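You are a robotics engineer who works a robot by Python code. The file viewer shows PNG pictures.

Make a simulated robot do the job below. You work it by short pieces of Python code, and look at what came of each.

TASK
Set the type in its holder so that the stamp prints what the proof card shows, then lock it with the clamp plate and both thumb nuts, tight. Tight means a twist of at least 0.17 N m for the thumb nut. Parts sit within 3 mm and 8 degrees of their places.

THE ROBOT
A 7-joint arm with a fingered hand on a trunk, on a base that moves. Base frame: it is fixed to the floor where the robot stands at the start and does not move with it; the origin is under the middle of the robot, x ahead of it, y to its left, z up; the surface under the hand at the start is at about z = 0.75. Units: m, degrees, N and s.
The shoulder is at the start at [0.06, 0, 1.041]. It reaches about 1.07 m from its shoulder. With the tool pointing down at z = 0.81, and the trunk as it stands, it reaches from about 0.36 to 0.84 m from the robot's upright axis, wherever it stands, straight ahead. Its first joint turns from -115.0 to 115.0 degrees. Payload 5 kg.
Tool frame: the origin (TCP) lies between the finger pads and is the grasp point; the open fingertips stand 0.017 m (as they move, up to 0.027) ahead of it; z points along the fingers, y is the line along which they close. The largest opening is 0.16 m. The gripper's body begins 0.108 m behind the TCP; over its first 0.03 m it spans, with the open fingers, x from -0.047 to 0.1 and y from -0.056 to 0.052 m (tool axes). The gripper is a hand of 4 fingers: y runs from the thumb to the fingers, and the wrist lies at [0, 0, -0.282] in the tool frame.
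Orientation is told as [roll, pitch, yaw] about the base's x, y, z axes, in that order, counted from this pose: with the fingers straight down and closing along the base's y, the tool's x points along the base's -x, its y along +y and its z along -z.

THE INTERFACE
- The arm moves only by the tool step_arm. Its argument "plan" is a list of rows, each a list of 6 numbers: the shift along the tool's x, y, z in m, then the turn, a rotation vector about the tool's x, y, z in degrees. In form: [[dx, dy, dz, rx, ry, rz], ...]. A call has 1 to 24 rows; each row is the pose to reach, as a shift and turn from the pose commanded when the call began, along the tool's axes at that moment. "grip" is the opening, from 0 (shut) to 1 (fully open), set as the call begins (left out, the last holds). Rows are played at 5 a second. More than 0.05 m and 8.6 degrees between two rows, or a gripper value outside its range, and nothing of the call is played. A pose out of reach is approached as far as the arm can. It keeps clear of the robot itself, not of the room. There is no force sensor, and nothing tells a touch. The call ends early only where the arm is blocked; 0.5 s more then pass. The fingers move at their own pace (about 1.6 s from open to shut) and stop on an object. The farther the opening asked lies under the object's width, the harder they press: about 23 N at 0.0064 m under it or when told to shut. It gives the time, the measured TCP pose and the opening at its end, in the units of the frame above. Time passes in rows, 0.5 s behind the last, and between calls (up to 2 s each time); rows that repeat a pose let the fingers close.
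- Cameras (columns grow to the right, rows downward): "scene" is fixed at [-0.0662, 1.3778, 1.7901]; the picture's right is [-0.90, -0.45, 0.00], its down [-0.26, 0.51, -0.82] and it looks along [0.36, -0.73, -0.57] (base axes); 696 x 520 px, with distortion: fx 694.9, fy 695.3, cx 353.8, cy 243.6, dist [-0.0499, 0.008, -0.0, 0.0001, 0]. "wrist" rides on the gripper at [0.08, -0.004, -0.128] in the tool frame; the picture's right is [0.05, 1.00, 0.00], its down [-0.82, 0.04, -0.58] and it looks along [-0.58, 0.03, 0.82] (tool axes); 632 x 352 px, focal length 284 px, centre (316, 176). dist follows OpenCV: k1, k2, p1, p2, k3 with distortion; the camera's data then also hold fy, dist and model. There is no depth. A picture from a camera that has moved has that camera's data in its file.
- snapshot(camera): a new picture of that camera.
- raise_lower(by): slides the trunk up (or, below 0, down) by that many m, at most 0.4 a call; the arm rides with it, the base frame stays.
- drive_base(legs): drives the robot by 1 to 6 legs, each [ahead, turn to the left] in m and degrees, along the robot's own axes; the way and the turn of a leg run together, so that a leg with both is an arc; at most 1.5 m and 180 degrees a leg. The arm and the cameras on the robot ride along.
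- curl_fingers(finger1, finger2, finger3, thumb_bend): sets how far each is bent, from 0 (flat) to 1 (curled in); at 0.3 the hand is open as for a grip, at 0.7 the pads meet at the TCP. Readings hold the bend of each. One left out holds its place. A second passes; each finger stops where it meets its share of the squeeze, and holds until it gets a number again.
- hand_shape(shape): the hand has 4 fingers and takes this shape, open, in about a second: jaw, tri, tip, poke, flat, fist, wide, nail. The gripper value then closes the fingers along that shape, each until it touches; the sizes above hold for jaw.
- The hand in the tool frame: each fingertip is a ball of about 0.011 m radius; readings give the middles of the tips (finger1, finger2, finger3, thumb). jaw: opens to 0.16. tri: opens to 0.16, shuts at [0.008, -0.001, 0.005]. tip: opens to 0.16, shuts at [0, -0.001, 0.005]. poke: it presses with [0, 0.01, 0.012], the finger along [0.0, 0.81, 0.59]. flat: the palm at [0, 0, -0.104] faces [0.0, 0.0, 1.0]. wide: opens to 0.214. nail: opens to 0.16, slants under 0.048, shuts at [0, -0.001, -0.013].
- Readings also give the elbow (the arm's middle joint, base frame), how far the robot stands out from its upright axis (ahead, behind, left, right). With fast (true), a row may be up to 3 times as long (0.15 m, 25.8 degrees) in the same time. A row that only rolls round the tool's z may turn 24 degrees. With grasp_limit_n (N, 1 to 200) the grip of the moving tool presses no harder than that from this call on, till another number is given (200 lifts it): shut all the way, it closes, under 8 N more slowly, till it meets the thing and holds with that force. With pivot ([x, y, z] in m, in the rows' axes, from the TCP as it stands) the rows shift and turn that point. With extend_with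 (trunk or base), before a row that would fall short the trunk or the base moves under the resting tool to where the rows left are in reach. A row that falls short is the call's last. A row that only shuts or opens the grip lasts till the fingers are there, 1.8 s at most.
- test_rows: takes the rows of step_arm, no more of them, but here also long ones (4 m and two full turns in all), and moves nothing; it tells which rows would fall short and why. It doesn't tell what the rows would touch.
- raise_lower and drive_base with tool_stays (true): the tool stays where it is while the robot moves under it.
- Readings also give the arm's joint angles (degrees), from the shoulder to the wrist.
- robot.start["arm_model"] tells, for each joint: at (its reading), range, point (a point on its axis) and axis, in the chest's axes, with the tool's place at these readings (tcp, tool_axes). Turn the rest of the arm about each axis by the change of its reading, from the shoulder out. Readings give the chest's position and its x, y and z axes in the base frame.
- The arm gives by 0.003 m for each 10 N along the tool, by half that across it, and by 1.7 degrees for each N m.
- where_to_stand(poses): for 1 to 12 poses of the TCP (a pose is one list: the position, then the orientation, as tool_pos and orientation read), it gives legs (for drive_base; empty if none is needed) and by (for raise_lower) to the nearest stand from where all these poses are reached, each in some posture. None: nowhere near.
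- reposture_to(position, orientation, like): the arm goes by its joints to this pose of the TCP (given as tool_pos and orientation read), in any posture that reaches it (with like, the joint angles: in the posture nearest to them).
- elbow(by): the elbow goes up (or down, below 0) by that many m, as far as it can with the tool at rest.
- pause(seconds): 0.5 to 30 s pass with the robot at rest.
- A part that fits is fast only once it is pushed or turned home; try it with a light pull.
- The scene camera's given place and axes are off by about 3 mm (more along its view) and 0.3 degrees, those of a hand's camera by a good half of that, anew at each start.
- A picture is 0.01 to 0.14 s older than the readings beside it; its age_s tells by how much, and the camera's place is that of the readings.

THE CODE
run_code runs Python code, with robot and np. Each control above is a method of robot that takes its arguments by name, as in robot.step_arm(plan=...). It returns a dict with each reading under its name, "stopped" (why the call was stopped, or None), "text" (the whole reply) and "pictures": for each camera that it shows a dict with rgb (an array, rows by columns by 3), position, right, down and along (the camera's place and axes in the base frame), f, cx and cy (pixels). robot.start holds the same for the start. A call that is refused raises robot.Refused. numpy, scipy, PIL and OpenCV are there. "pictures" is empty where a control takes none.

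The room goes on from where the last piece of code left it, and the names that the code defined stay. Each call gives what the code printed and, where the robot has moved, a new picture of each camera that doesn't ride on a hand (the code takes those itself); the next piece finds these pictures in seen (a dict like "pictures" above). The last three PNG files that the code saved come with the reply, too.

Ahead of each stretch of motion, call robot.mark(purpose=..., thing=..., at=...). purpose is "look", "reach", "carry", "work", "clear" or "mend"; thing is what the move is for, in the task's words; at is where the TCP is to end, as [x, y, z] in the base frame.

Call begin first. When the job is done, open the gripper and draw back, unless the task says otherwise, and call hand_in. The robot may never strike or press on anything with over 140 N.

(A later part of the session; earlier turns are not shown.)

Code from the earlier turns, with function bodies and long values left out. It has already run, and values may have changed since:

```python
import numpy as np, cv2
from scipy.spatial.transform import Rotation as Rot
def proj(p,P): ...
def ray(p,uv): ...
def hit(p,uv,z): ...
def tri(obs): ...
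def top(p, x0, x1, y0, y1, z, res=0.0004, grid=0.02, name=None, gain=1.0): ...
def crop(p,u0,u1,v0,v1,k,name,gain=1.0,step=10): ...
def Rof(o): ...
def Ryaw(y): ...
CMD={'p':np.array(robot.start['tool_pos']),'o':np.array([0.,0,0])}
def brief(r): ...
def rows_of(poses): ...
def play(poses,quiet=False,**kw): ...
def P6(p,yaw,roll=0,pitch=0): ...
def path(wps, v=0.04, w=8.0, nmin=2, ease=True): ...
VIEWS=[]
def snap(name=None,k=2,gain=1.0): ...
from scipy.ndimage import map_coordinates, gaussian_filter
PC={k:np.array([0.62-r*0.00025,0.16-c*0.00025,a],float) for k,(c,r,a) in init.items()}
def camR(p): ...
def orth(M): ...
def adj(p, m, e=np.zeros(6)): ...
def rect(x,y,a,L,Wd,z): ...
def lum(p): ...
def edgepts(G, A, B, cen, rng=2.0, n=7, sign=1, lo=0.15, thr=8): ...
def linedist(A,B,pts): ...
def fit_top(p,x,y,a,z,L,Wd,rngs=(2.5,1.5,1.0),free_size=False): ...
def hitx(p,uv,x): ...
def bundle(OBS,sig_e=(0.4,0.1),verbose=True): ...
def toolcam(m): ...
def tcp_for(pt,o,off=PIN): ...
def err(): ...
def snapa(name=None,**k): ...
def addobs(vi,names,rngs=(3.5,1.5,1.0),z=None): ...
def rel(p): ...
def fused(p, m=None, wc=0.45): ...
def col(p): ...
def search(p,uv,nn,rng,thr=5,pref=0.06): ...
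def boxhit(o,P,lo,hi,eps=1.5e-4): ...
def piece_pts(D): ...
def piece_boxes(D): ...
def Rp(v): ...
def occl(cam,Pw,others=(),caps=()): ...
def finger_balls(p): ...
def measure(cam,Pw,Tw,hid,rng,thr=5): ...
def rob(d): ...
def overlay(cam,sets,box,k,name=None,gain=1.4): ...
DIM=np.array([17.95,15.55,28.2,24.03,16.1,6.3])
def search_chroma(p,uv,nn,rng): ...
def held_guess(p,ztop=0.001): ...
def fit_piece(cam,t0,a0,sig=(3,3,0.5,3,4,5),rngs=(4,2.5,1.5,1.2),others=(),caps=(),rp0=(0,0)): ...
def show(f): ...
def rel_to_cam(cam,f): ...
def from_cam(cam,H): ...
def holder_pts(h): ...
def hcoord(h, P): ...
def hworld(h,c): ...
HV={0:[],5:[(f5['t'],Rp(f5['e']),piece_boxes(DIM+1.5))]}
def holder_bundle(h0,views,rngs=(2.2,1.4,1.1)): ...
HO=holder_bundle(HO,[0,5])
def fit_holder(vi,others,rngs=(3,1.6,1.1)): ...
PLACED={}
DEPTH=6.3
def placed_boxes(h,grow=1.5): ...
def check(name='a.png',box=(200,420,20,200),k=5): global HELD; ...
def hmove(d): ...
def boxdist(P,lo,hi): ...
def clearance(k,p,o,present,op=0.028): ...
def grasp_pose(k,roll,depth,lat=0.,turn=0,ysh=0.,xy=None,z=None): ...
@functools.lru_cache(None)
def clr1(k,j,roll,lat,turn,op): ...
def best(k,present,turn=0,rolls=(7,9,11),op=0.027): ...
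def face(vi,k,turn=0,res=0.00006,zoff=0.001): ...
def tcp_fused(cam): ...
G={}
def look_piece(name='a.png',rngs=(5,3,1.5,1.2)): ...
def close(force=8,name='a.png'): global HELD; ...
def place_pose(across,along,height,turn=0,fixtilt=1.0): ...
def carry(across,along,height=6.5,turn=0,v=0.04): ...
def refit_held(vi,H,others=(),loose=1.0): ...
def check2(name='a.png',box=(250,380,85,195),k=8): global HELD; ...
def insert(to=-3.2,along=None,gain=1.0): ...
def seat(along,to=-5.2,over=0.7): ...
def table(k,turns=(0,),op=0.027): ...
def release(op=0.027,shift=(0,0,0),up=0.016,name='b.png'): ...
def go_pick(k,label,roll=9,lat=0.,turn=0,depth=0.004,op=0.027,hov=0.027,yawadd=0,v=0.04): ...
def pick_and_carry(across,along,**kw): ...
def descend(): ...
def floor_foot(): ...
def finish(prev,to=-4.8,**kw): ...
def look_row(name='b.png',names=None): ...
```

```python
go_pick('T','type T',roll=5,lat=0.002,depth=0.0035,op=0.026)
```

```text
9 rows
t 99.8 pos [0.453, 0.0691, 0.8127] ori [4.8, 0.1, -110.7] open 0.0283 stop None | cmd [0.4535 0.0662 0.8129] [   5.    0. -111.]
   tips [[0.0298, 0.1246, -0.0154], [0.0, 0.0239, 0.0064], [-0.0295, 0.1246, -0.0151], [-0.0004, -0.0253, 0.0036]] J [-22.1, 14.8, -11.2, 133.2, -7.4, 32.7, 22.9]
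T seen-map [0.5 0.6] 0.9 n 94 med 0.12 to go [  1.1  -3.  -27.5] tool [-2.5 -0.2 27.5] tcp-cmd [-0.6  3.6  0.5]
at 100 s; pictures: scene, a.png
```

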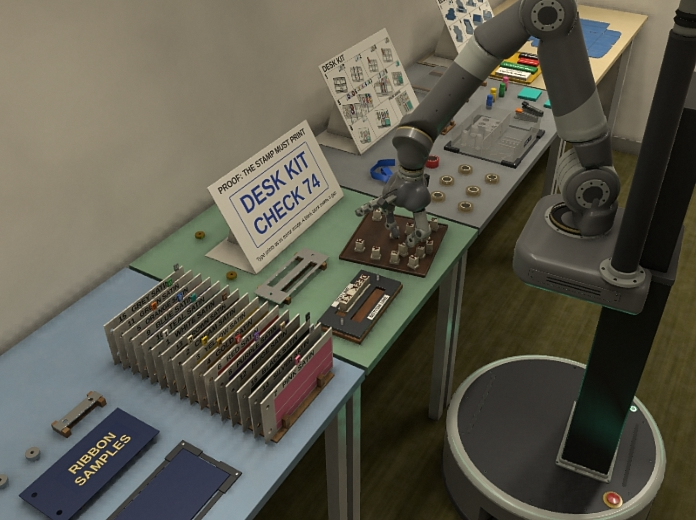

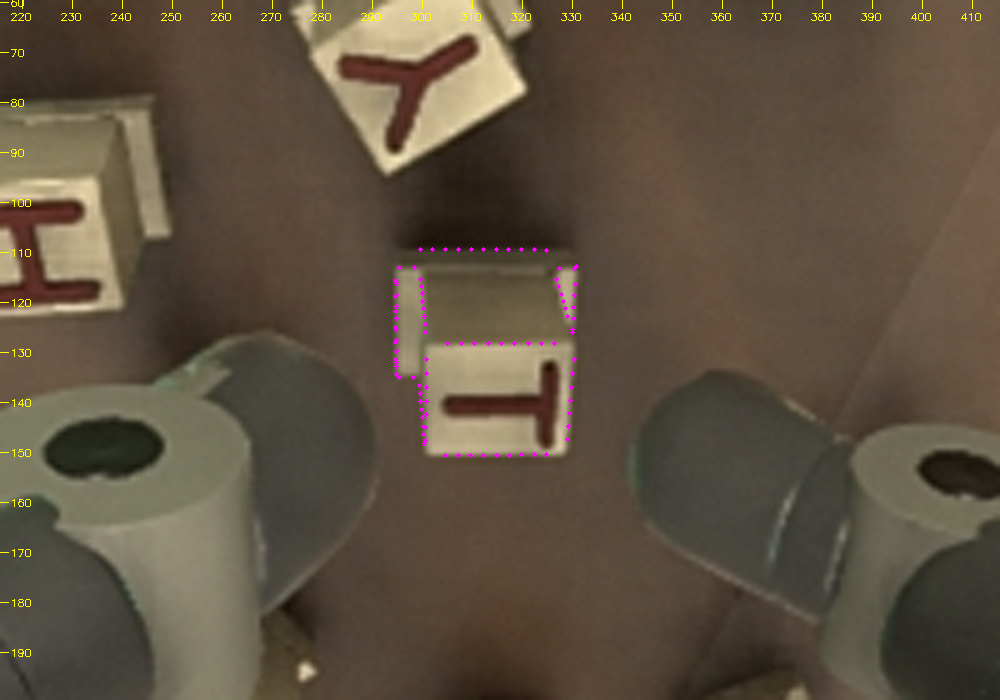

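```python
def descend():
    o=CMD['o'].copy();o[2]+=np.clip((G['f']['e'][2]-PC[G['k']][2]+180)%360-180,-3,3)*0.6
    p0=CMD['p'].copy();e=G['tcp']-p0;c=G['goal']-(0.35*e+0.65*np.array([0.0003,0.0008,0]));c[2]=G['goal'][2]+0.00115;d=c-p0
    pl=[np.r_[p0+d*[1,1,0.35],o],np.r_[p0+d*[1,1,0.75],o],np.r_[p0+d*[1,1,0.95],o],np.r_[c,o]]
    play(pl,quiet=True)
    look_piece(None,rngs=(3.5,2,1.5,1.2))
    return np.abs(G['d'][:2]).max()<0.0025 and -0.0015<G['d'][2]<0.002
c=pick_and_carry(19.95,58.0,height=6.0)
```

```text
T seen-map [-0.   0.5] 1.0 n 81 med 0.21 to go [ 0.9 -0.6  1.2] tool [-0.3  1.2 -1.1] tcp-cmd [-1.5  2.4 -2.4]
t 102.6 pos [0.4537, 0.0673, 0.784] ori [4.8, 0.1, -110.8] open 0.0155 stop None | cmd [0.454  0.065  0.7871] [   5.     0.  -110.5]
   tips [[0.0295, 0.114, -0.006], [-0.0003, 0.0168, 0.0059], [-0.0297, 0.1136, -0.006], [0.0005, -0.0207, 0.0039]] J [-21.0, 18.7, -10.4, 133.7, -4.8, 27.4, 23.1]
held top [451.9  64.8 785.3] foot [451.9  65.2 757.1] e [  0.8   0.2 -20.1] n 51 med 0.10 foot in tool [-2.2 -2.1 27.6] finger depth 4.7
12 rows [  4.9  -0.7 -92.1]
t 105.5 pos [0.4822, 0.3523, 0.8037] ori [5.1, -0.7, -91.9] open 0.0157 stop None | cmd [0.481  0.3514 0.8054] [  4.9  -0.7 -92.1]
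   tips [[0.03, 0.1018, 0.0018], [-0.0003, 0.0168, 0.0059], [-0.0301, 0.1021, 0.0017], [0.0005, -0.0207, 0.0039]] J [-43.2, 32.0, -1.5, 105.7, -16.9, 45.7, 35.8]
view 58 foot [19.29 58.41  4.76] (prior [18.98 58.46  4.65] ) top [18.75 58.07 32.95] e [ 0.7 -1.1  0.3] med 0.14 holder [ 1.13 -0.02  0.05  0.59] tcp-cmd [ 0.16  0.91 -2.3 ]
at 106 s; pictures: scene, b.png, a.png
```

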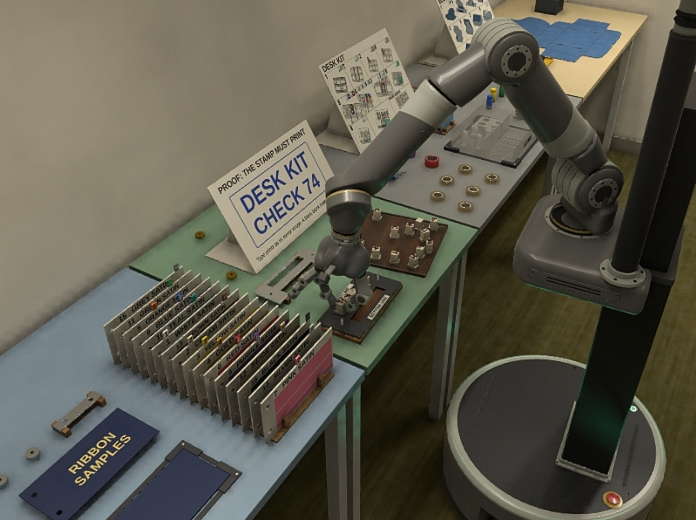

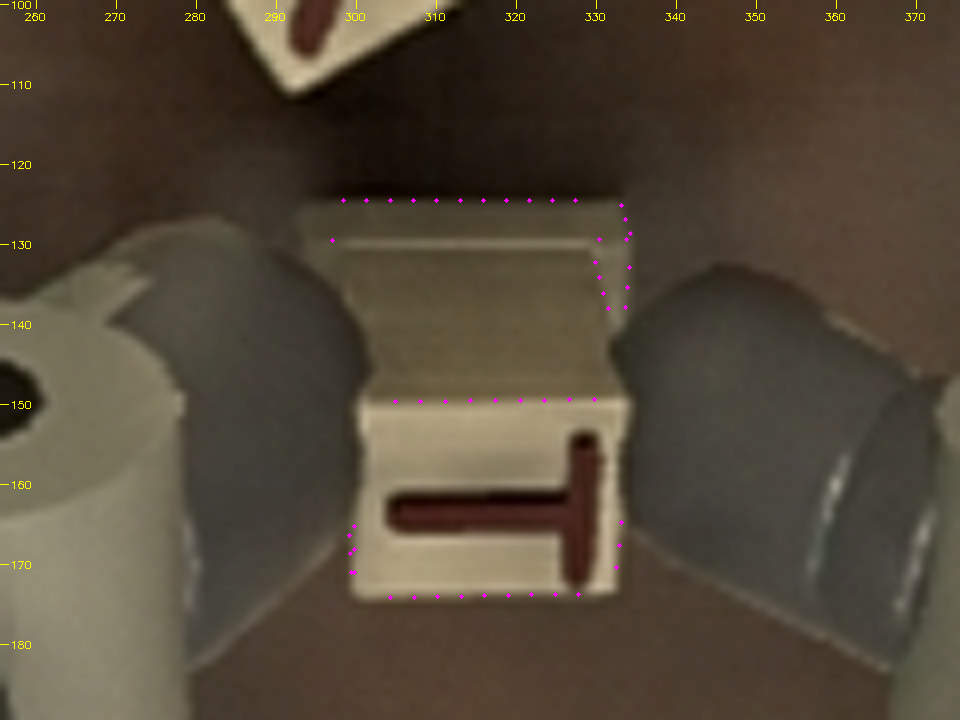

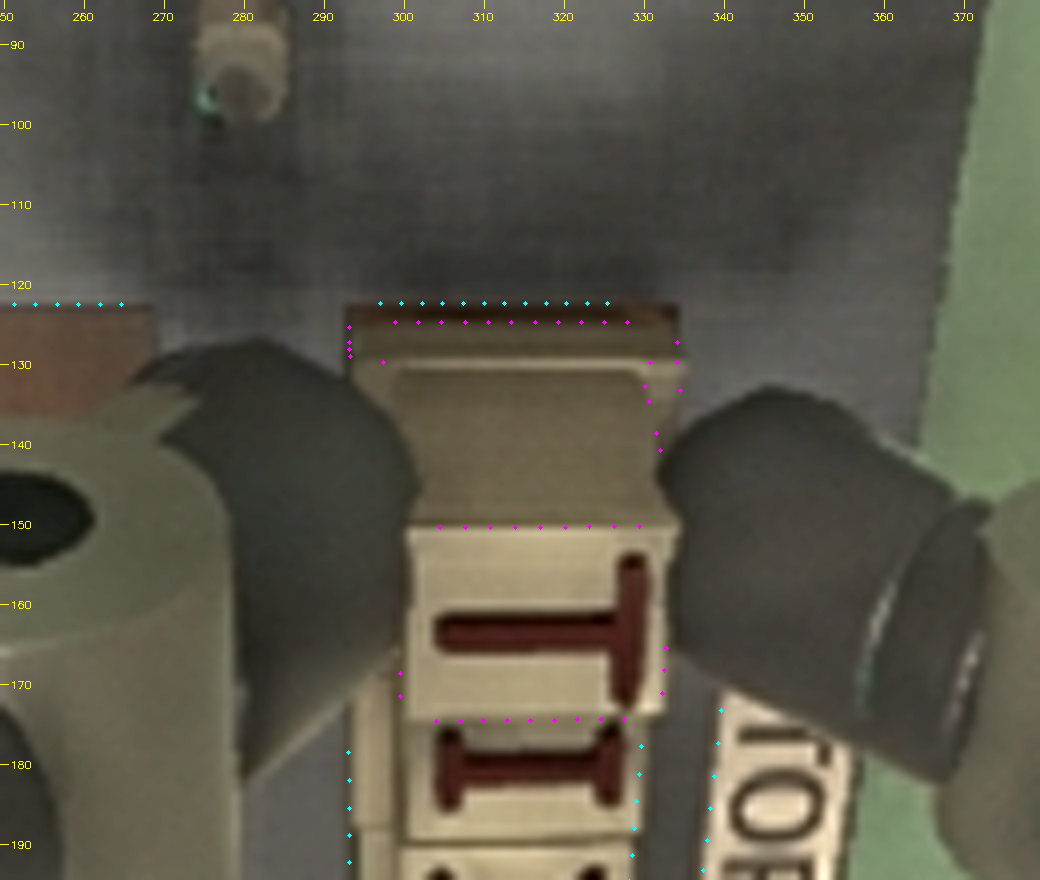

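```python
def nudge(across,along,height):
    c=G['c'];p0=CMD['p'].copy();o=CMD['o'];d=np.array([across,along,height])-c
    play([np.r_[p0+hmove(d*[1,1,0.4]),o],np.r_[p0+hmove(d),o]],quiet=True);return check2()
c=nudge(19.95,55.7,1.4)
```

```text
view 59 foot [20.84 55.07  2.88] (prior [20.69 55.22  2.85] ) top [19.92 54.8  31.06] e [ 0.5 -1.9  0.4] med 0.08 holder [ 0.07 -0.89  0.1  -0.06] tcp-cmd [ 0.07  0.59 -0.79]
at 106 s; pictures: scene, a.png
```

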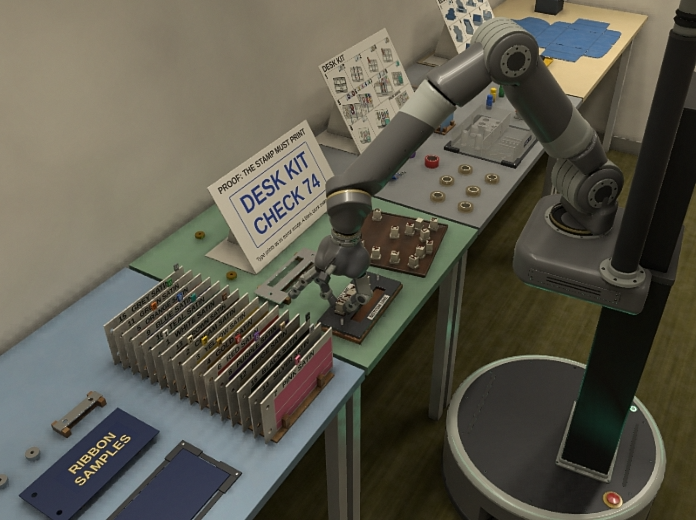

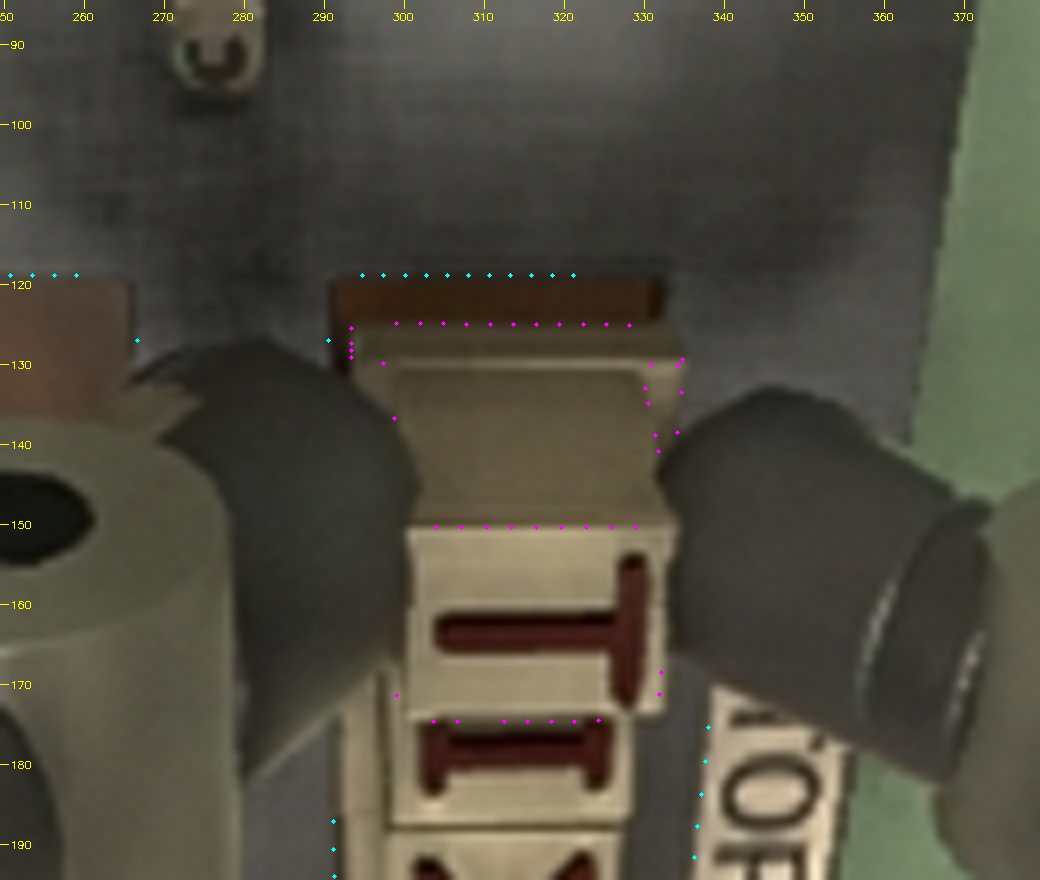

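```python
print(floor_foot())
ok=insert(to=-3.8,along=55.8)
```

```text
-6.0447829723339055
view 60 foot [20.53 55.66 -4.03] (prior [20.45 56.76 -3.89] ) top [19.76 56.8  24.14] e [-2.3 -1.5  0.5] med 0.12 holder [ 0.71 -1.16  0.16  0.38] tcp-cmd [ 1.27  2.08 -0.16]
inside
at 107 s; pictures: scene, a.png
```

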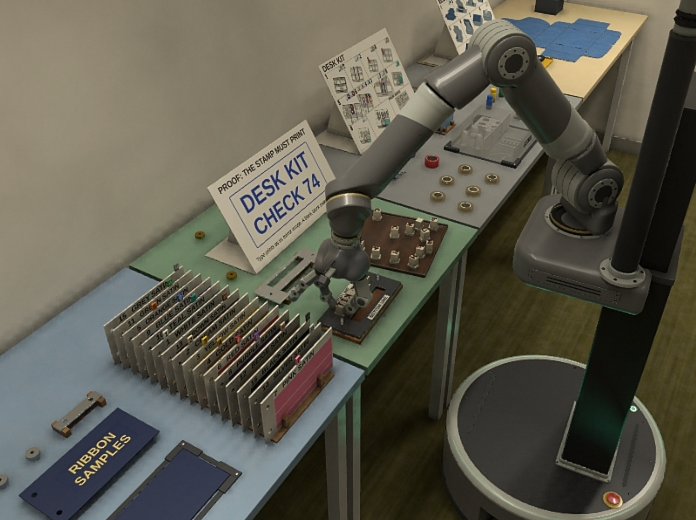

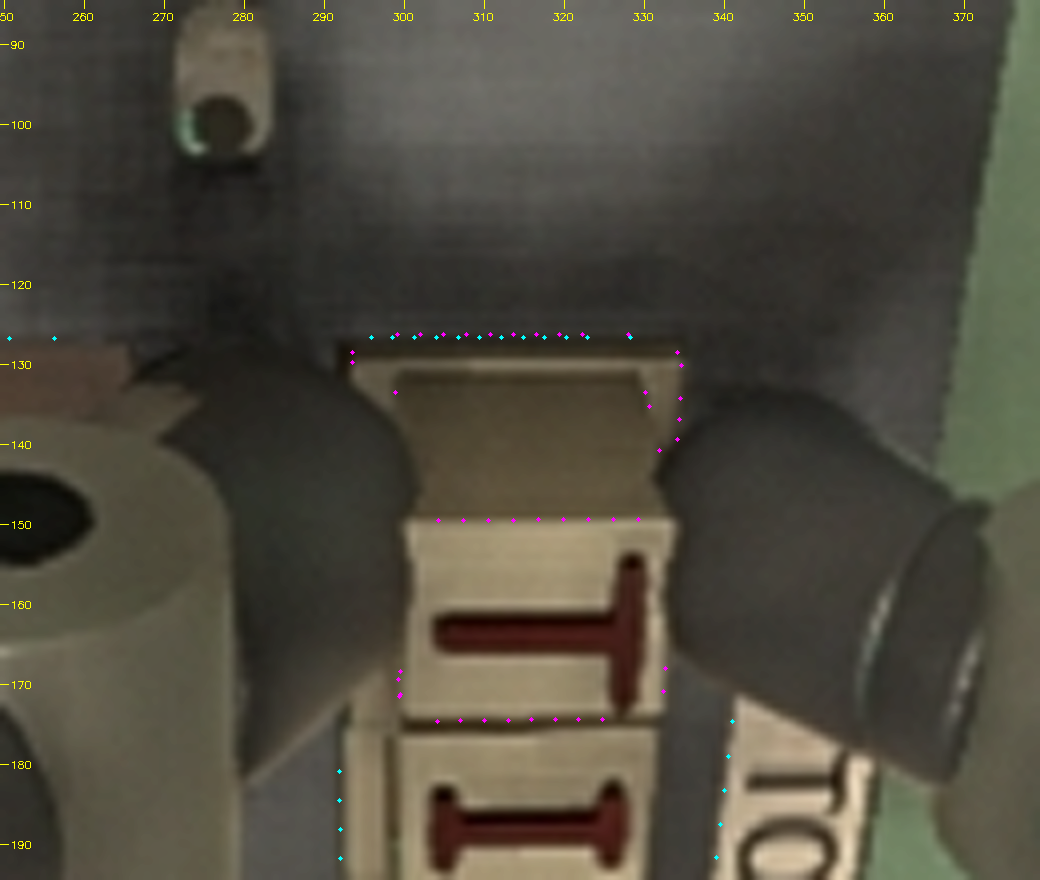

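```python
PLACED['T']=(20.3,56.4)
release(op=0.025)
for k in ('C1','C2'): table(k)
go_pick('C1','type C',roll=11,depth=0.003,op=0.026,hov=0.029)
```

```text
placed T [20.18 56.88 -6.33] [-0.1 -0.3  1.5] n 80 med 0.28
C1 0 5 ['48.9 M', '48.3 M', '47.6 M', '47.0 M', '46.4 M']
C1 0 7 ['47.9 M', '47.3 M', '46.6 M', '46.0 M', '45.4 M']
C1 0 9 ['47.0 M', '46.3 M', '45.7 M', '45.1 M', '44.4 M']
C1 0 11 ['46.0 M', '45.2 M', '44.4 M', '43.5 M', '42.7 M']
C2 0 5 ['-1.2 M', '-0.9 M', '0.3 M', '0.9 M', '1.5 M']
C2 0 7 ['-1.1 M', '-1.1 M', '-1.0 M', '-0.3 M', '0.6 M']
C2 0 9 ['-3.0 M', '-2.8 M', '-1.5 M', '-0.3 M', '0.4 M']
C2 0 11 ['-4.0 M', '-2.8 M', '-1.5 M', '-0.3 M', '0.4 M']
13 rows
t 112.6 pos [0.5761, -0.0528, 0.8121] ori [10.8, -0.1, -78.4] open 0.0243 stop None | cmd [ 0.5767 -0.0513  0.8136] [ 11.    0.  -78.2]
   tips [[0.0303, 0.1225, -0.0129], [-0.001, 0.0231, 0.0062], [-0.0305, 0.1249, -0.0153], [0.0007, -0.0246, 0.0043]] J [9.4, 24.6, 1.9, 117.8, -2.3, 31.8, -32.4]
C1 seen-map [ 0.  -1.2] 0.5 n 84 med 0.19 to go [  1.1   0.4 -27.3] tool [ 0.2 -4.  27.1] tcp-cmd [-1.1 -1.6 -1.7]
at 113 s; pictures: scene, b.png, a.png
```

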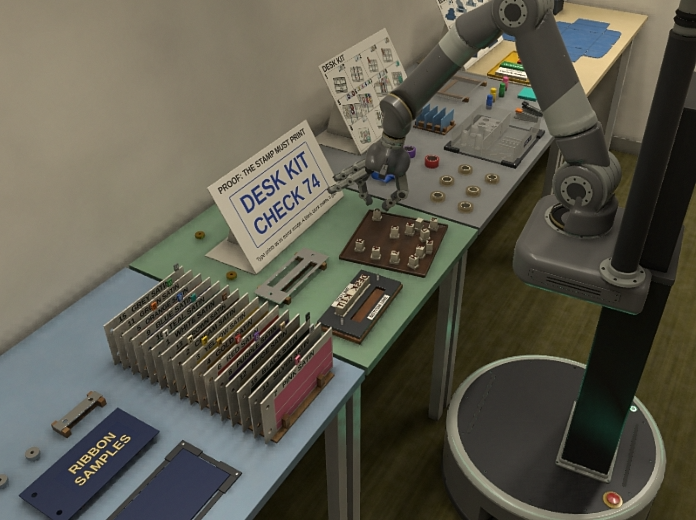

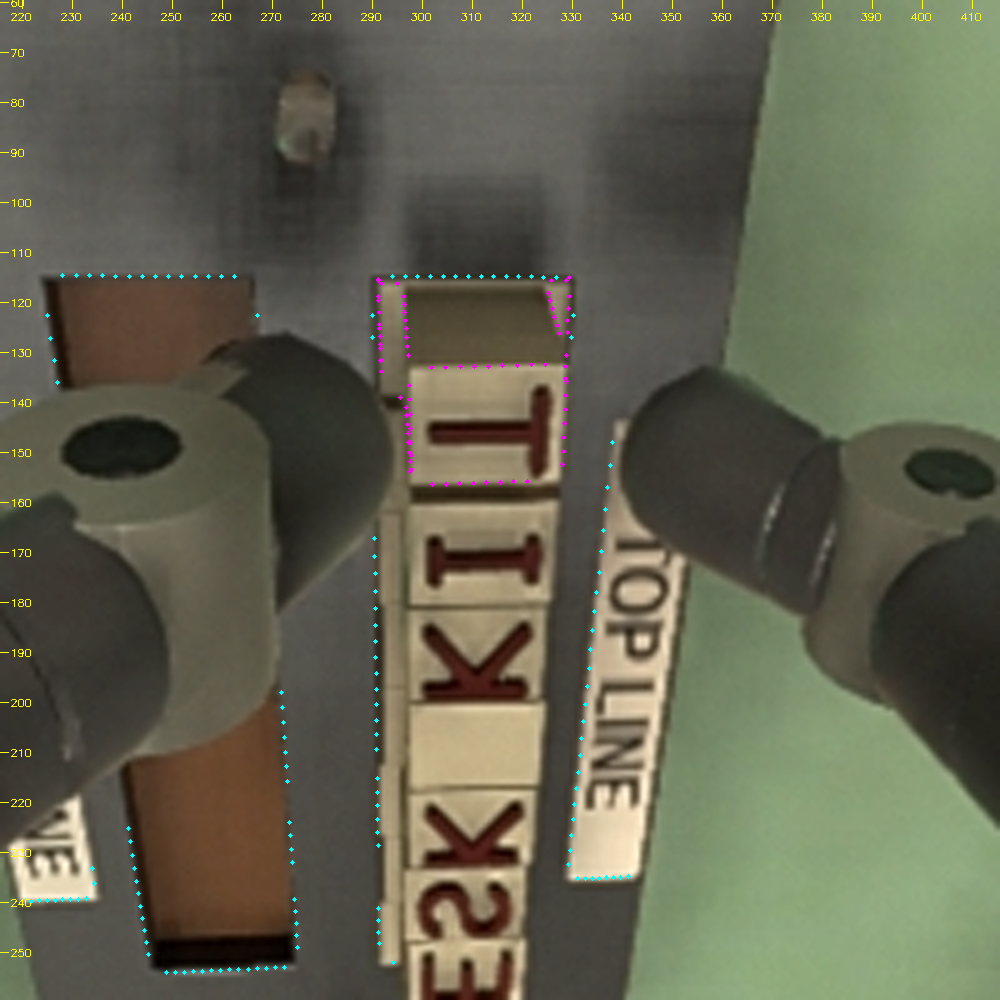

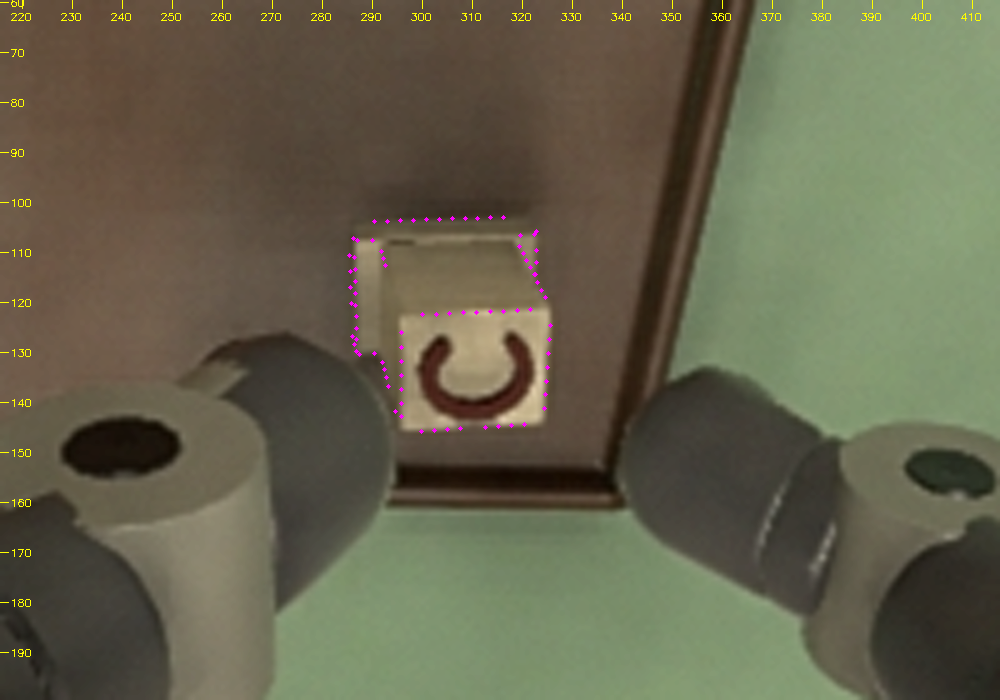

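```python
c=pick_and_carry(-19.95,-53.8,height=7.0)
```

```text
C1 seen-map [-0.6 -0.4] -0.3 n 72 med 0.19 to go [0.  0.9 1.7] tool [ 0.9  0.5 -1.7] tcp-cmd [-0.8 -0.1 -2.9]
t 115.0 pos [0.5768, -0.0522, 0.7823] ori [10.9, -0.1, -78.0] open 0.017 stop None | cmd [ 0.5769 -0.0525  0.7857] [ 11.    0.  -77.9]
   tips [[0.0305, 0.1114, -0.0045], [-0.0001, 0.017, 0.0054], [-0.0307, 0.1135, -0.0044], [0.0002, -0.0202, 0.0047]] J [9.9, 28.0, 2.4, 118.0, -1.0, 27.7, -32.3]
held top [576.7 -52.1 785.3] foot [577.6 -52.  757.2] e [-0.1 -1.9 12.1] n 59 med 0.15 foot in tool [ 0.4 -3.4 25.7] finger depth 4.7
13 rows [  9.   -0.  -91.5]
t 118.1 pos [0.44, 0.2397, 0.8052] ori [9.0, 0.0, -91.2] open 0.0159 stop None | cmd [0.4378 0.2377 0.8047] [  9.   -0.  -91.5]
   tips [[0.0301, 0.0951, 0.0049], [0.0002, 0.0173, 0.0056], [-0.0302, 0.0973, 0.0042], [0.0002, -0.0202, 0.0047]] J [-36.6, 19.5, -1.1, 127.7, -19.0, 30.1, 38.9]
view 65 foot [-18.15 -51.66   8.2 ] (prior [-18.67 -51.78   8.2 ] ) top [-18.68 -51.53  36.39] e [-0.3 -1.1  0.2] med 0.11 holder [-0.15 -0.67 -0.01  0.77] tcp-cmd [ 2.34  2.68 -0.24]
at 118 s; pictures: scene, b.png, a.png
```

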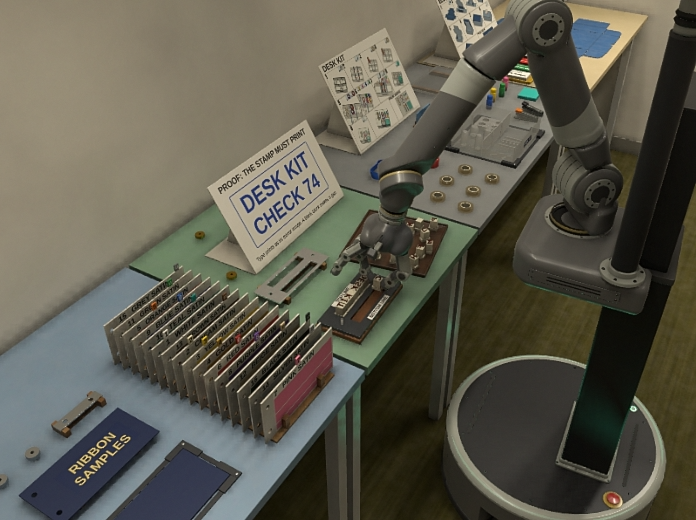

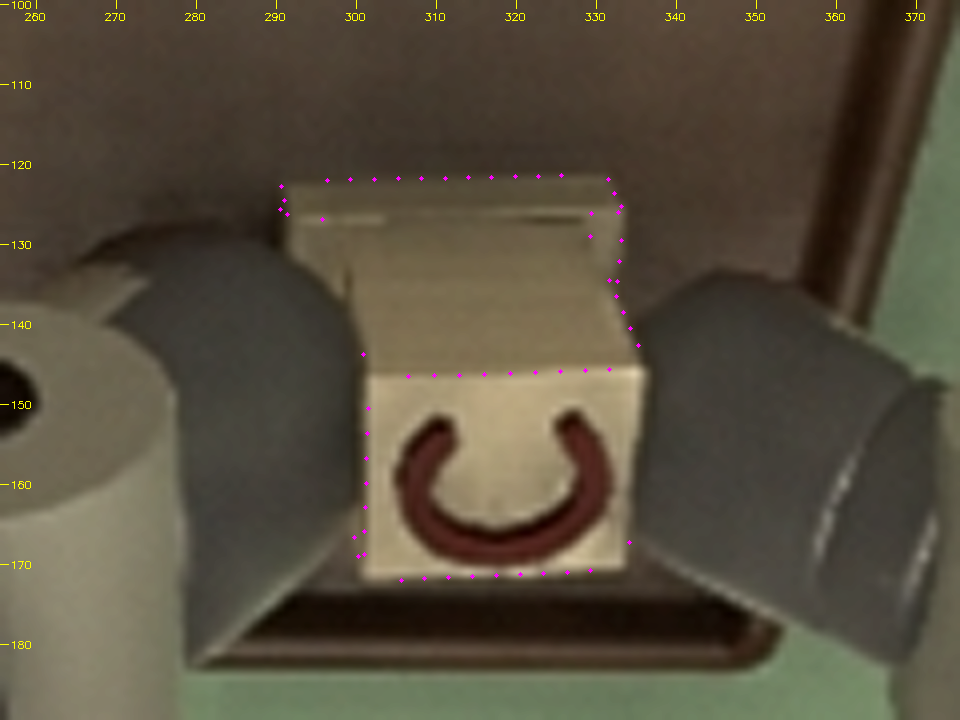

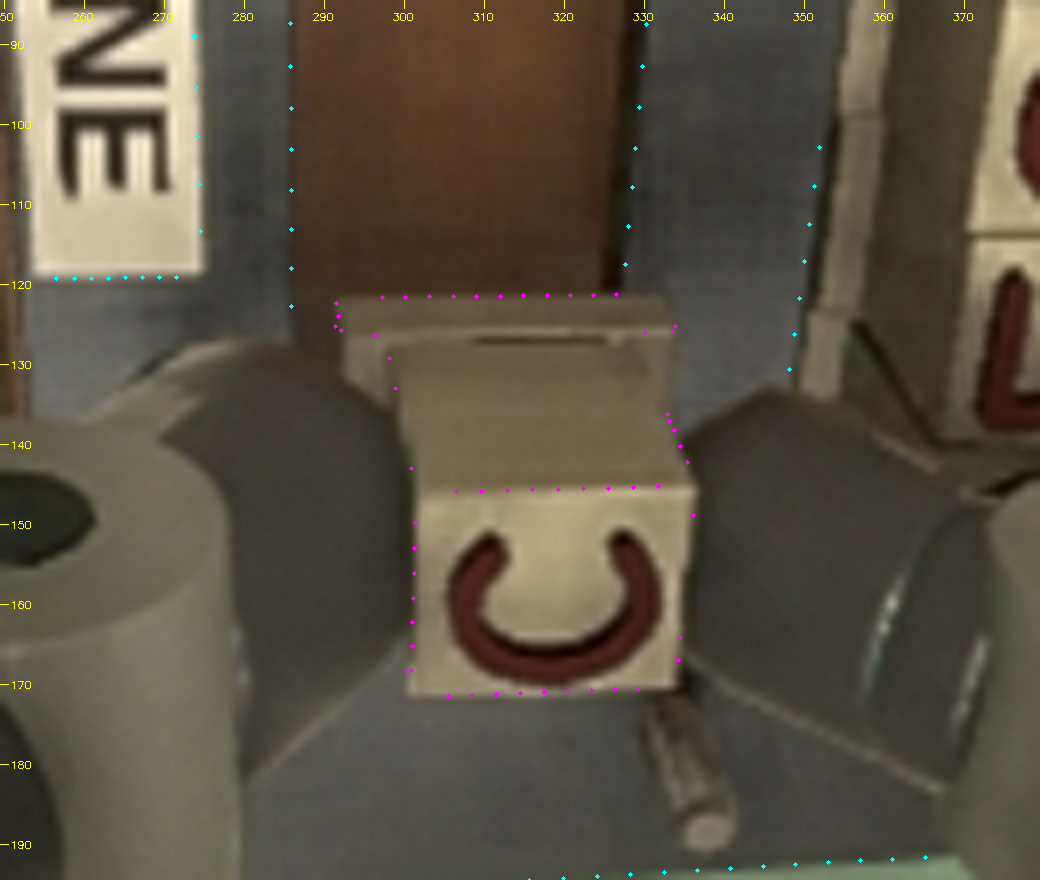

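```python
G['across']=-20.1
c=nudge(-20.1,-54.5,2.0)
def finger_gap():
    # least distance (mm) of the pinching finger from the top line's bodies, from the last picture
    cam=fused(VIEWS[-1]);tcp,Rt=tcp_fused(cam);f=np.array([0,0.0168,0.0058]);fd=f+[0,0.0195,-0.0175]
    Pq=hcoord(G['h'],np.array([tcp+Rt@(f+(fd-f)*a) for a in np.linspace(0,1,12)]))
    d=min(boxdist(Pq,np.array([11.,-65,0]),np.array([29.,65,21.9])).min(),boxdist(Pq,np.array([13.,-65,0]),np.array([27.,65,24.3])).min())
    return round(d-10,2),np.round(Pq[0],1)
print(finger_gap(),floor_foot())
```

```text
view 66 foot [-21.95 -56.1    1.9 ] (prior [-21.85 -55.97   1.78] ) top [-22.18 -56.08  30.1 ] e [-0.1 -0.5  0.5] med 0.17 holder [-0.72 -0.12 -0.05  0.07] tcp-cmd [0.27 0.59 0.16]
(np.float64(4.51), array([ -5.5, -56.5,  24.5])) -2.938935663763118
at 119 s; pictures: scene, a.png
```

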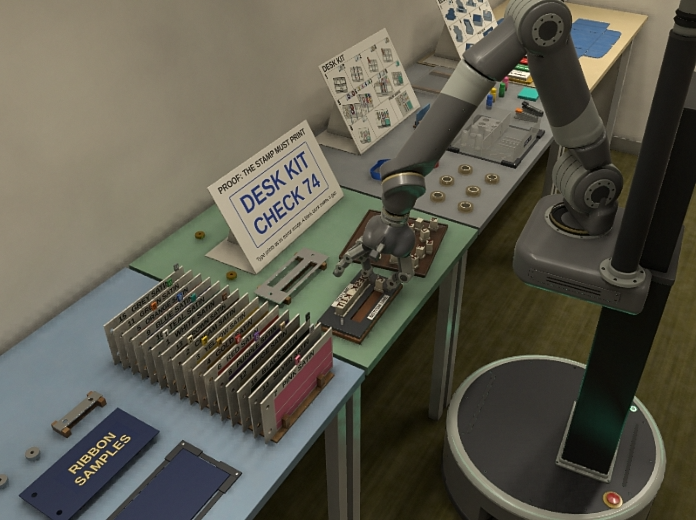

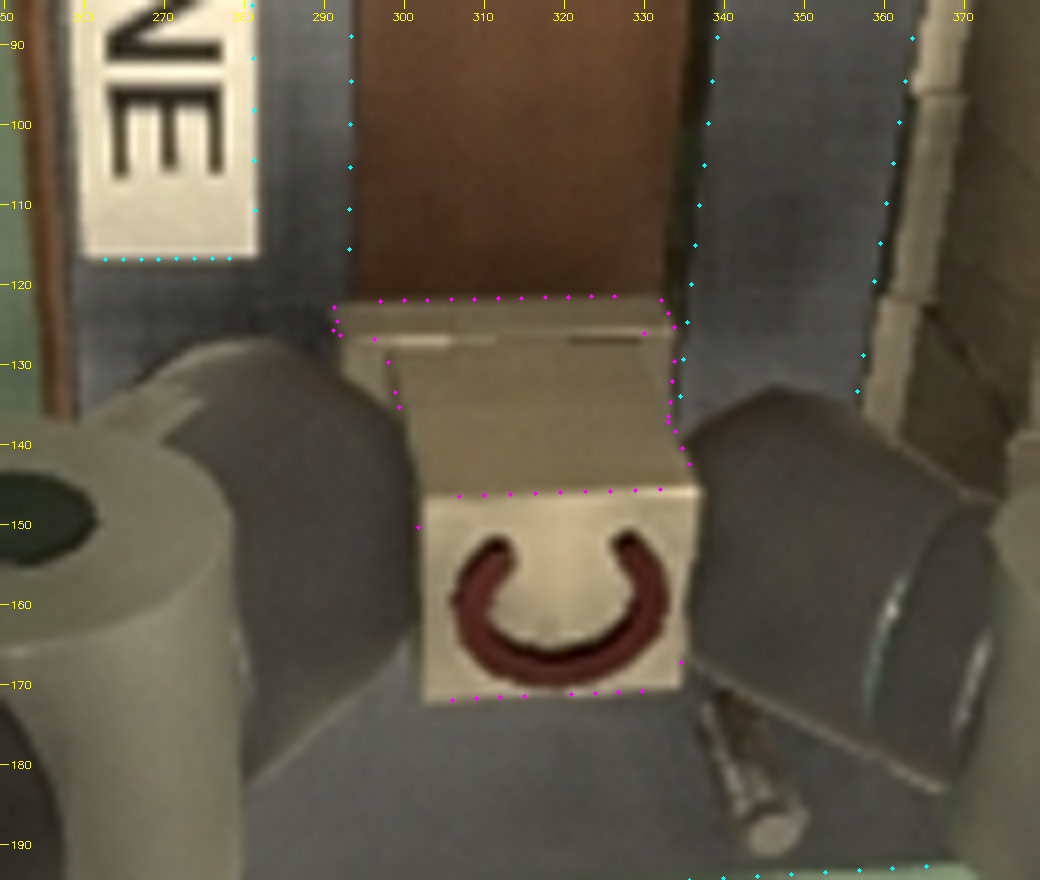

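```python
c=nudge(-20.25,-55.3,0.9)
print(finger_gap())
```

```text
view 67 foot [-21.48 -55.33   1.31] (prior [-20.36 -54.9    1.14] ) top [-20.44 -55.12  29.49] e [-0.4  2.1  0.7] med 0.26 holder [ 1.   -0.27  0.    0.29] tcp-cmd [0.47 1.41 0.93]
(np.float64(2.72), array([ -3.9, -55.4,  23.8]))
at 120 s; pictures: scene, a.png
```

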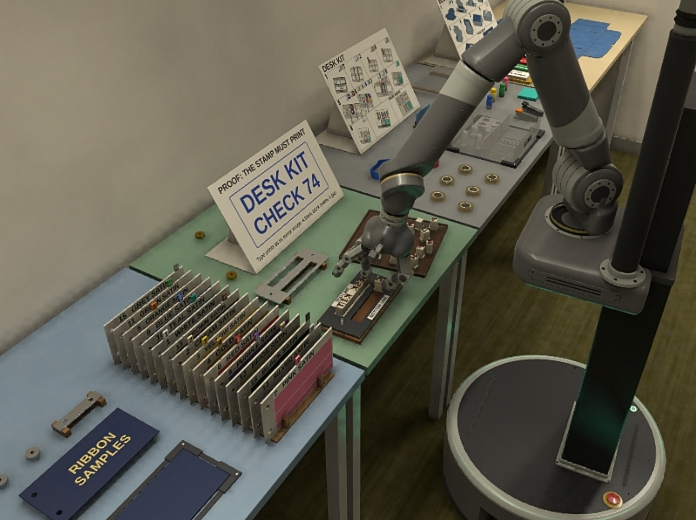

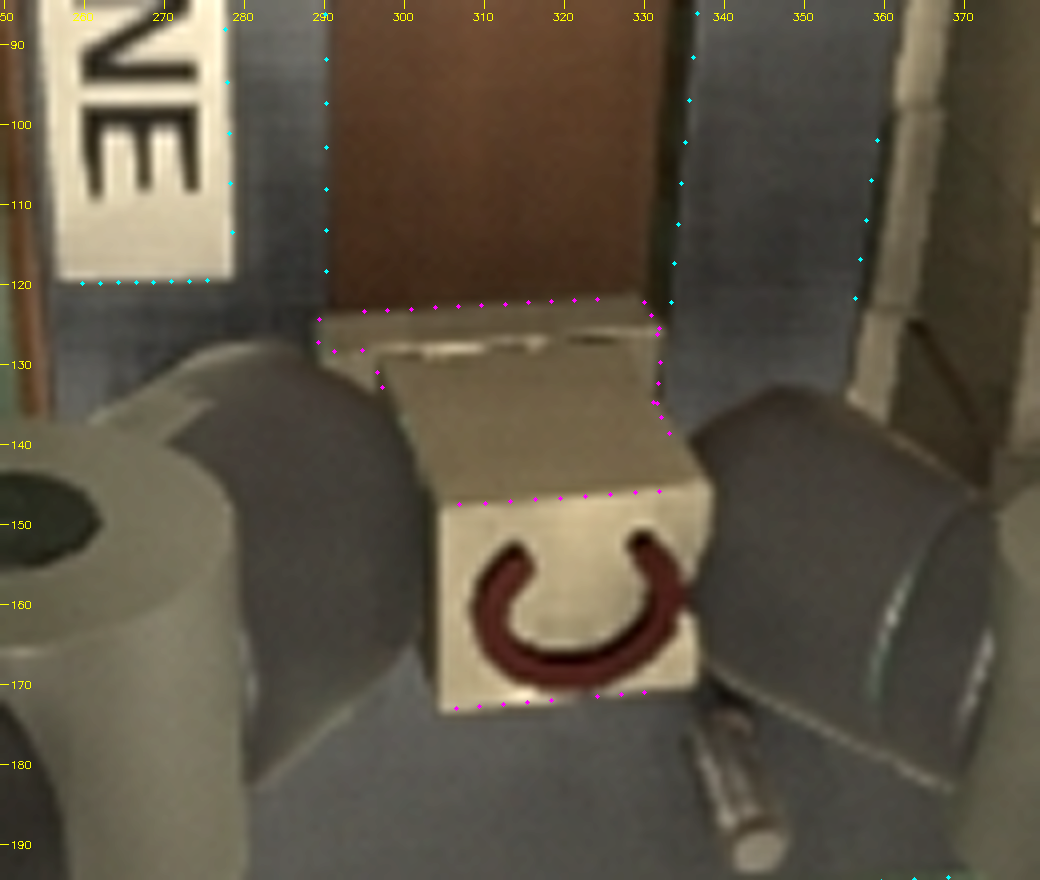

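```python
vs=[v for v in HV if v in (0,5,6,14,20,23,27,30,34,38,44,47,51,54,58,61,65,66)]
print(vs)
Hn=holder_bundle(HO,vs,rngs=(2.5,1.4,1.1))
```

```text
[0, 5, 6, 14, 20, 23, 27, 30, 34, 38, 44, 47, 51, 54, 58, 61, 65, 66]
[459.7, 291.8, -1.39, 771.66, 131.22, 25.46, 39.72, 211.43, 90.25, 39.46, 52.0] sd z 0.34
  0 [ 0.48 -0.13  0.13 -0.02 -0.06  0.  ] 347
  5 [-0.51 -0.19 -0.16 -0.    0.02  0.02] 155
  6 [-0.21 -0.17  0.37  0.01  0.    0.  ] 137
  14 [ 0.51 -0.53  0.2  -0.01 -0.   -0.01] 149
  20 [-0.23 -0.25  0.57 -0.01  0.01 -0.  ] 158
  23 [ 0.44 -0.16  0.3  -0.   -0.01 -0.03] 155
  27 [ 0.06  0.09  0.23 -0.01  0.01  0.01] 172
  30 [-0.56  0.12  0.07  0.    0.01  0.01] 184
  34 [ 0.04 -0.05 -0.84  0.01 -0.   -0.02] 189
  38 [ 0.29  0.11  0.05 -0.01 -0.   -0.04] 216
  44 [-0.77  0.77 -0.92  0.03  0.02  0.03] 177
  47 [ 0.42 -0.41 -0.2  -0.   -0.    0.01] 212
  51 [-0.36  0.58 -0.24  0.    0.01  0.01] 203
  54 [ 0.36  0.65  0.58 -0.05  0.   -0.  ] 194
  58 [-0.94 -0.4  -0.13  0.    0.02 -0.03] 169
  61 [-0.01 -0.22  0.19 -0.02  0.01 -0.  ] 206
  65 [ 0.2   0.3  -0.56  0.02  0.01  0.  ] 110
  66 [ 0.81 -0.11  0.36 -0.01 -0.    0.  ] 110
at 120 s; pictures: none, as the robot has not moved
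```

```python
HO[:4]=[459.7,291.8,-1.39,771.5];HO[4:]=Hn[4:]
robot.mark(purpose='mend',thing='type C',at=[float(x) for x in CMD['p']])
vi=len(VIEWS)-1;cam=fused(VIEWS[vi]);f=G['fh']
f2=fit_piece(cam,f['t']+[0.0008,0,-0.0012],f['e'][2],sig=(1,1,0.3,2,2,1),rngs=(2.0,1.4,1.0),caps=finger_balls(VIEWS[vi]),rp0=(f['e'][0],4.0));print(show(f2),hcoord(G['h'],f2['foot']))
HELD=rel_to_cam(cam,f2)
tcp,Rt=tcp_fused(cam);foot=f2['foot']
o=CMD['o']+[2.5,0,0];fT=Rof(CMD['o']).T@(foot-tcp)
c=CMD['p']+Rof(CMD['o'])@fT-Rof(o)@fT+hmove([0.6,0,2.2])
play([np.r_[CMD['p']+[0,0,0.002],CMD['o']],np.r_[c,o]]);c=check2();print(finger_gap())
```

```text
top [440.1 236.6 799.7] foot [437.8 236.6 771.6] e [-0.1  4.8 -0.5] n 48 med 0.20 [-21.5851664  -55.75632254   0.31460992]
t 120.6 pos [0.4389, 0.2366, 0.7984] ori [11.3, -0.1, -91.5] open 0.0161 stop None | cmd [0.437  0.2357 0.7997] [ 11.5  -0.  -91.5]
   tips [[0.0301, 0.0951, 0.0049], [0.0002, 0.0173, 0.0056], [-0.0302, 0.0973, 0.0042], [-0.0004, -0.0189, 0.0046]] J [-40.2, 19.5, -4.0, 129.9, -21.6, 26.0, 44.9]
view 68 foot [-19.89 -55.42   0.09] (prior [-20.47 -55.97   0.21] ) top [-19.78 -55.44  28.29] e [0.  0.2 0.7] med 0.21 holder [ 1.   -0.43 -0.11  0.41] tcp-cmd [ 1.04  1.31 -1.67]
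(np.float64(3.33), array([ -3.8, -55.5,  24.4]))
at 121 s; pictures: scene, a.png
```

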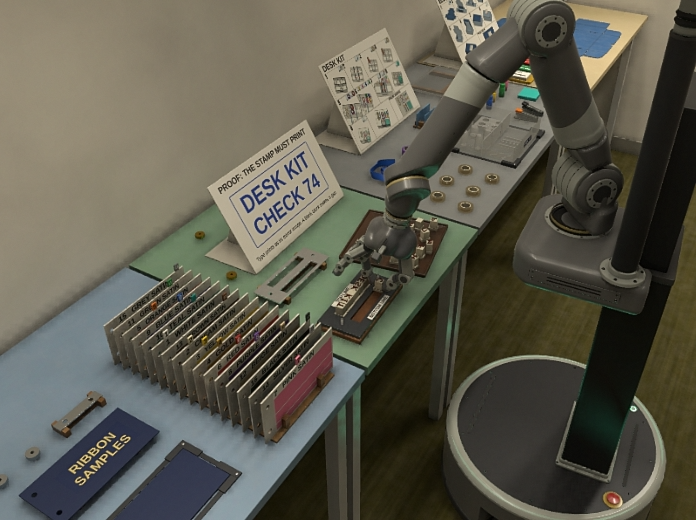

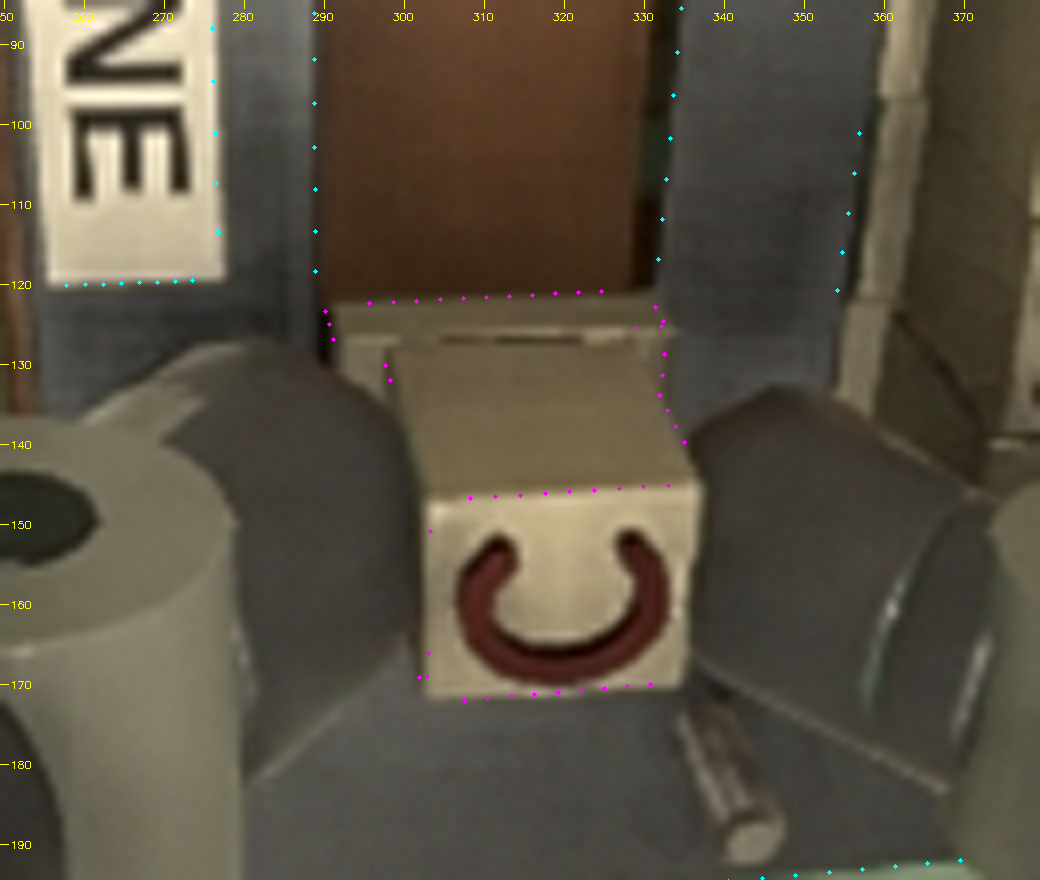

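```python
from scipy.optimize import minimize
def gradimgs(p):
    if 'GX' not in p:
        C=col(p);p['GX']=[cv2.Scharr(c,cv2.CV_64F,1,0)/32 for c in C];p['GY']=[cv2.Scharr(c,cv2.CV_64F,0,1)/32 for c in C]
    return p['GX'],p['GY']
def refit_held(vi,H,others=(),loose=1.0):
    cam=fused(VIEWS[vi]);t,e=from_cam(cam,H);Rt=tcp_fused(cam)[1];R=Rp(e);piv=t+np.array([0,0,-0.005])
    P,T=piece_pts(DIM);Pw=t+P@R.T;vis=~occl(cam,Pw,[(t,R,piece_boxes(DIM))]+list(others),finger_balls(VIEWS[vi]))
    Pv,Tv=P[vis],T[vis];GX,GY=gradimgs(VIEWS[vi])
    uv=proj(cam,Pw[vis]);tt=proj(cam,Pw[vis]+Tv@R.T*1e-4)-uv;tt/=np.linalg.norm(tt,axis=1)[:,None];nn=np.stack([-tt[:,1],tt[:,0]],1)
    wgt=np.where(np.abs(nn[:,0])>0.7,1.6,1.0)
    sig=np.array([0.6,0.9,0.4,2.5,2.5,1.2])*loose
    def pose(x):
        dR=Rot.from_rotvec(Rt@x[3:],degrees=True).as_matrix();return piv+dR@(t-piv)+Rt@x[:3]*1e-3,dR@R
    def cost(x):
        t1,R1=pose(x);q=proj(cam,t1+Pv@R1.T);g=0
        for gx,gy in zip(GX,GY):
            g=g+(map_coordinates(gx,[q[:,1],q[:,0]],order=3,prefilter=False)*nn[:,0]+map_coordinates(gy,[q[:,1],q[:,0]],order=3,prefilter=False)*nn[:,1])**2
        return -(wgt*np.log1p(np.sqrt(g/3)/2.5)).sum()+0.7*((x/sig)**2).sum()
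    rs=np.random.RandomState(0);X=np.r_[np.zeros((1,6)),rs.randn(350,6)*sig*0.8];cs=np.array([cost(x) for x in X]);best=None
    for i in list(np.argsort(cs)[:4])+[0]:
        r=minimize(lambda y:cost(y*sig),X[i]/sig,method='BFGS',options=dict(maxiter=30,eps=1e-2))
        if best is None or r.fun<best.fun: best=r
    t1,R1=pose(best.x*sig);e1=Rot.from_matrix(R1).as_euler('xyz',degrees=True)
    f=dict(t=t1,e=e1,uv=proj(cam,t1+Pv@R1.T),n=len(Pv),med=best.fun/len(Pv),foot=t1+R1@np.array([0,0,-DIM[2]*1e-3]))
    return f,t,e
def recheck(name='a.png',box=(250,380,85,195),k=8):
    global HELD
    vi=len(VIEWS)-1;cam=fused(VIEWS[vi]);f,t,e=refit_held(vi,HELD);h,uv=fit_holder(vi,HV[vi]);c=hcoord(h,f['foot'])
    print('foot',np.round(c,2),'top',np.round(hcoord(h,f['t']),2),'e',np.round(f['e']-[0,0,h[2]],1),f['med'])
    overlay(cam,[(uv,(0,255,255)),(f['uv'],(255,0,255))],box,k,name);HELD=rel_to_cam(cam,f);G.update(c=c,fh=f,h=h)
import time;t_=time.time();recheck(box=(275,350,105,180),k=13);print(time.time()-t_)
```

```text
foot [-1.950e+01 -5.545e+01 -2.000e-02] top [-19.8  -55.38  28.18] e [-0.1 -0.6  0.4] -1.9549369022835283
1.6316046714782715
at 121 s; pictures: a.png
```

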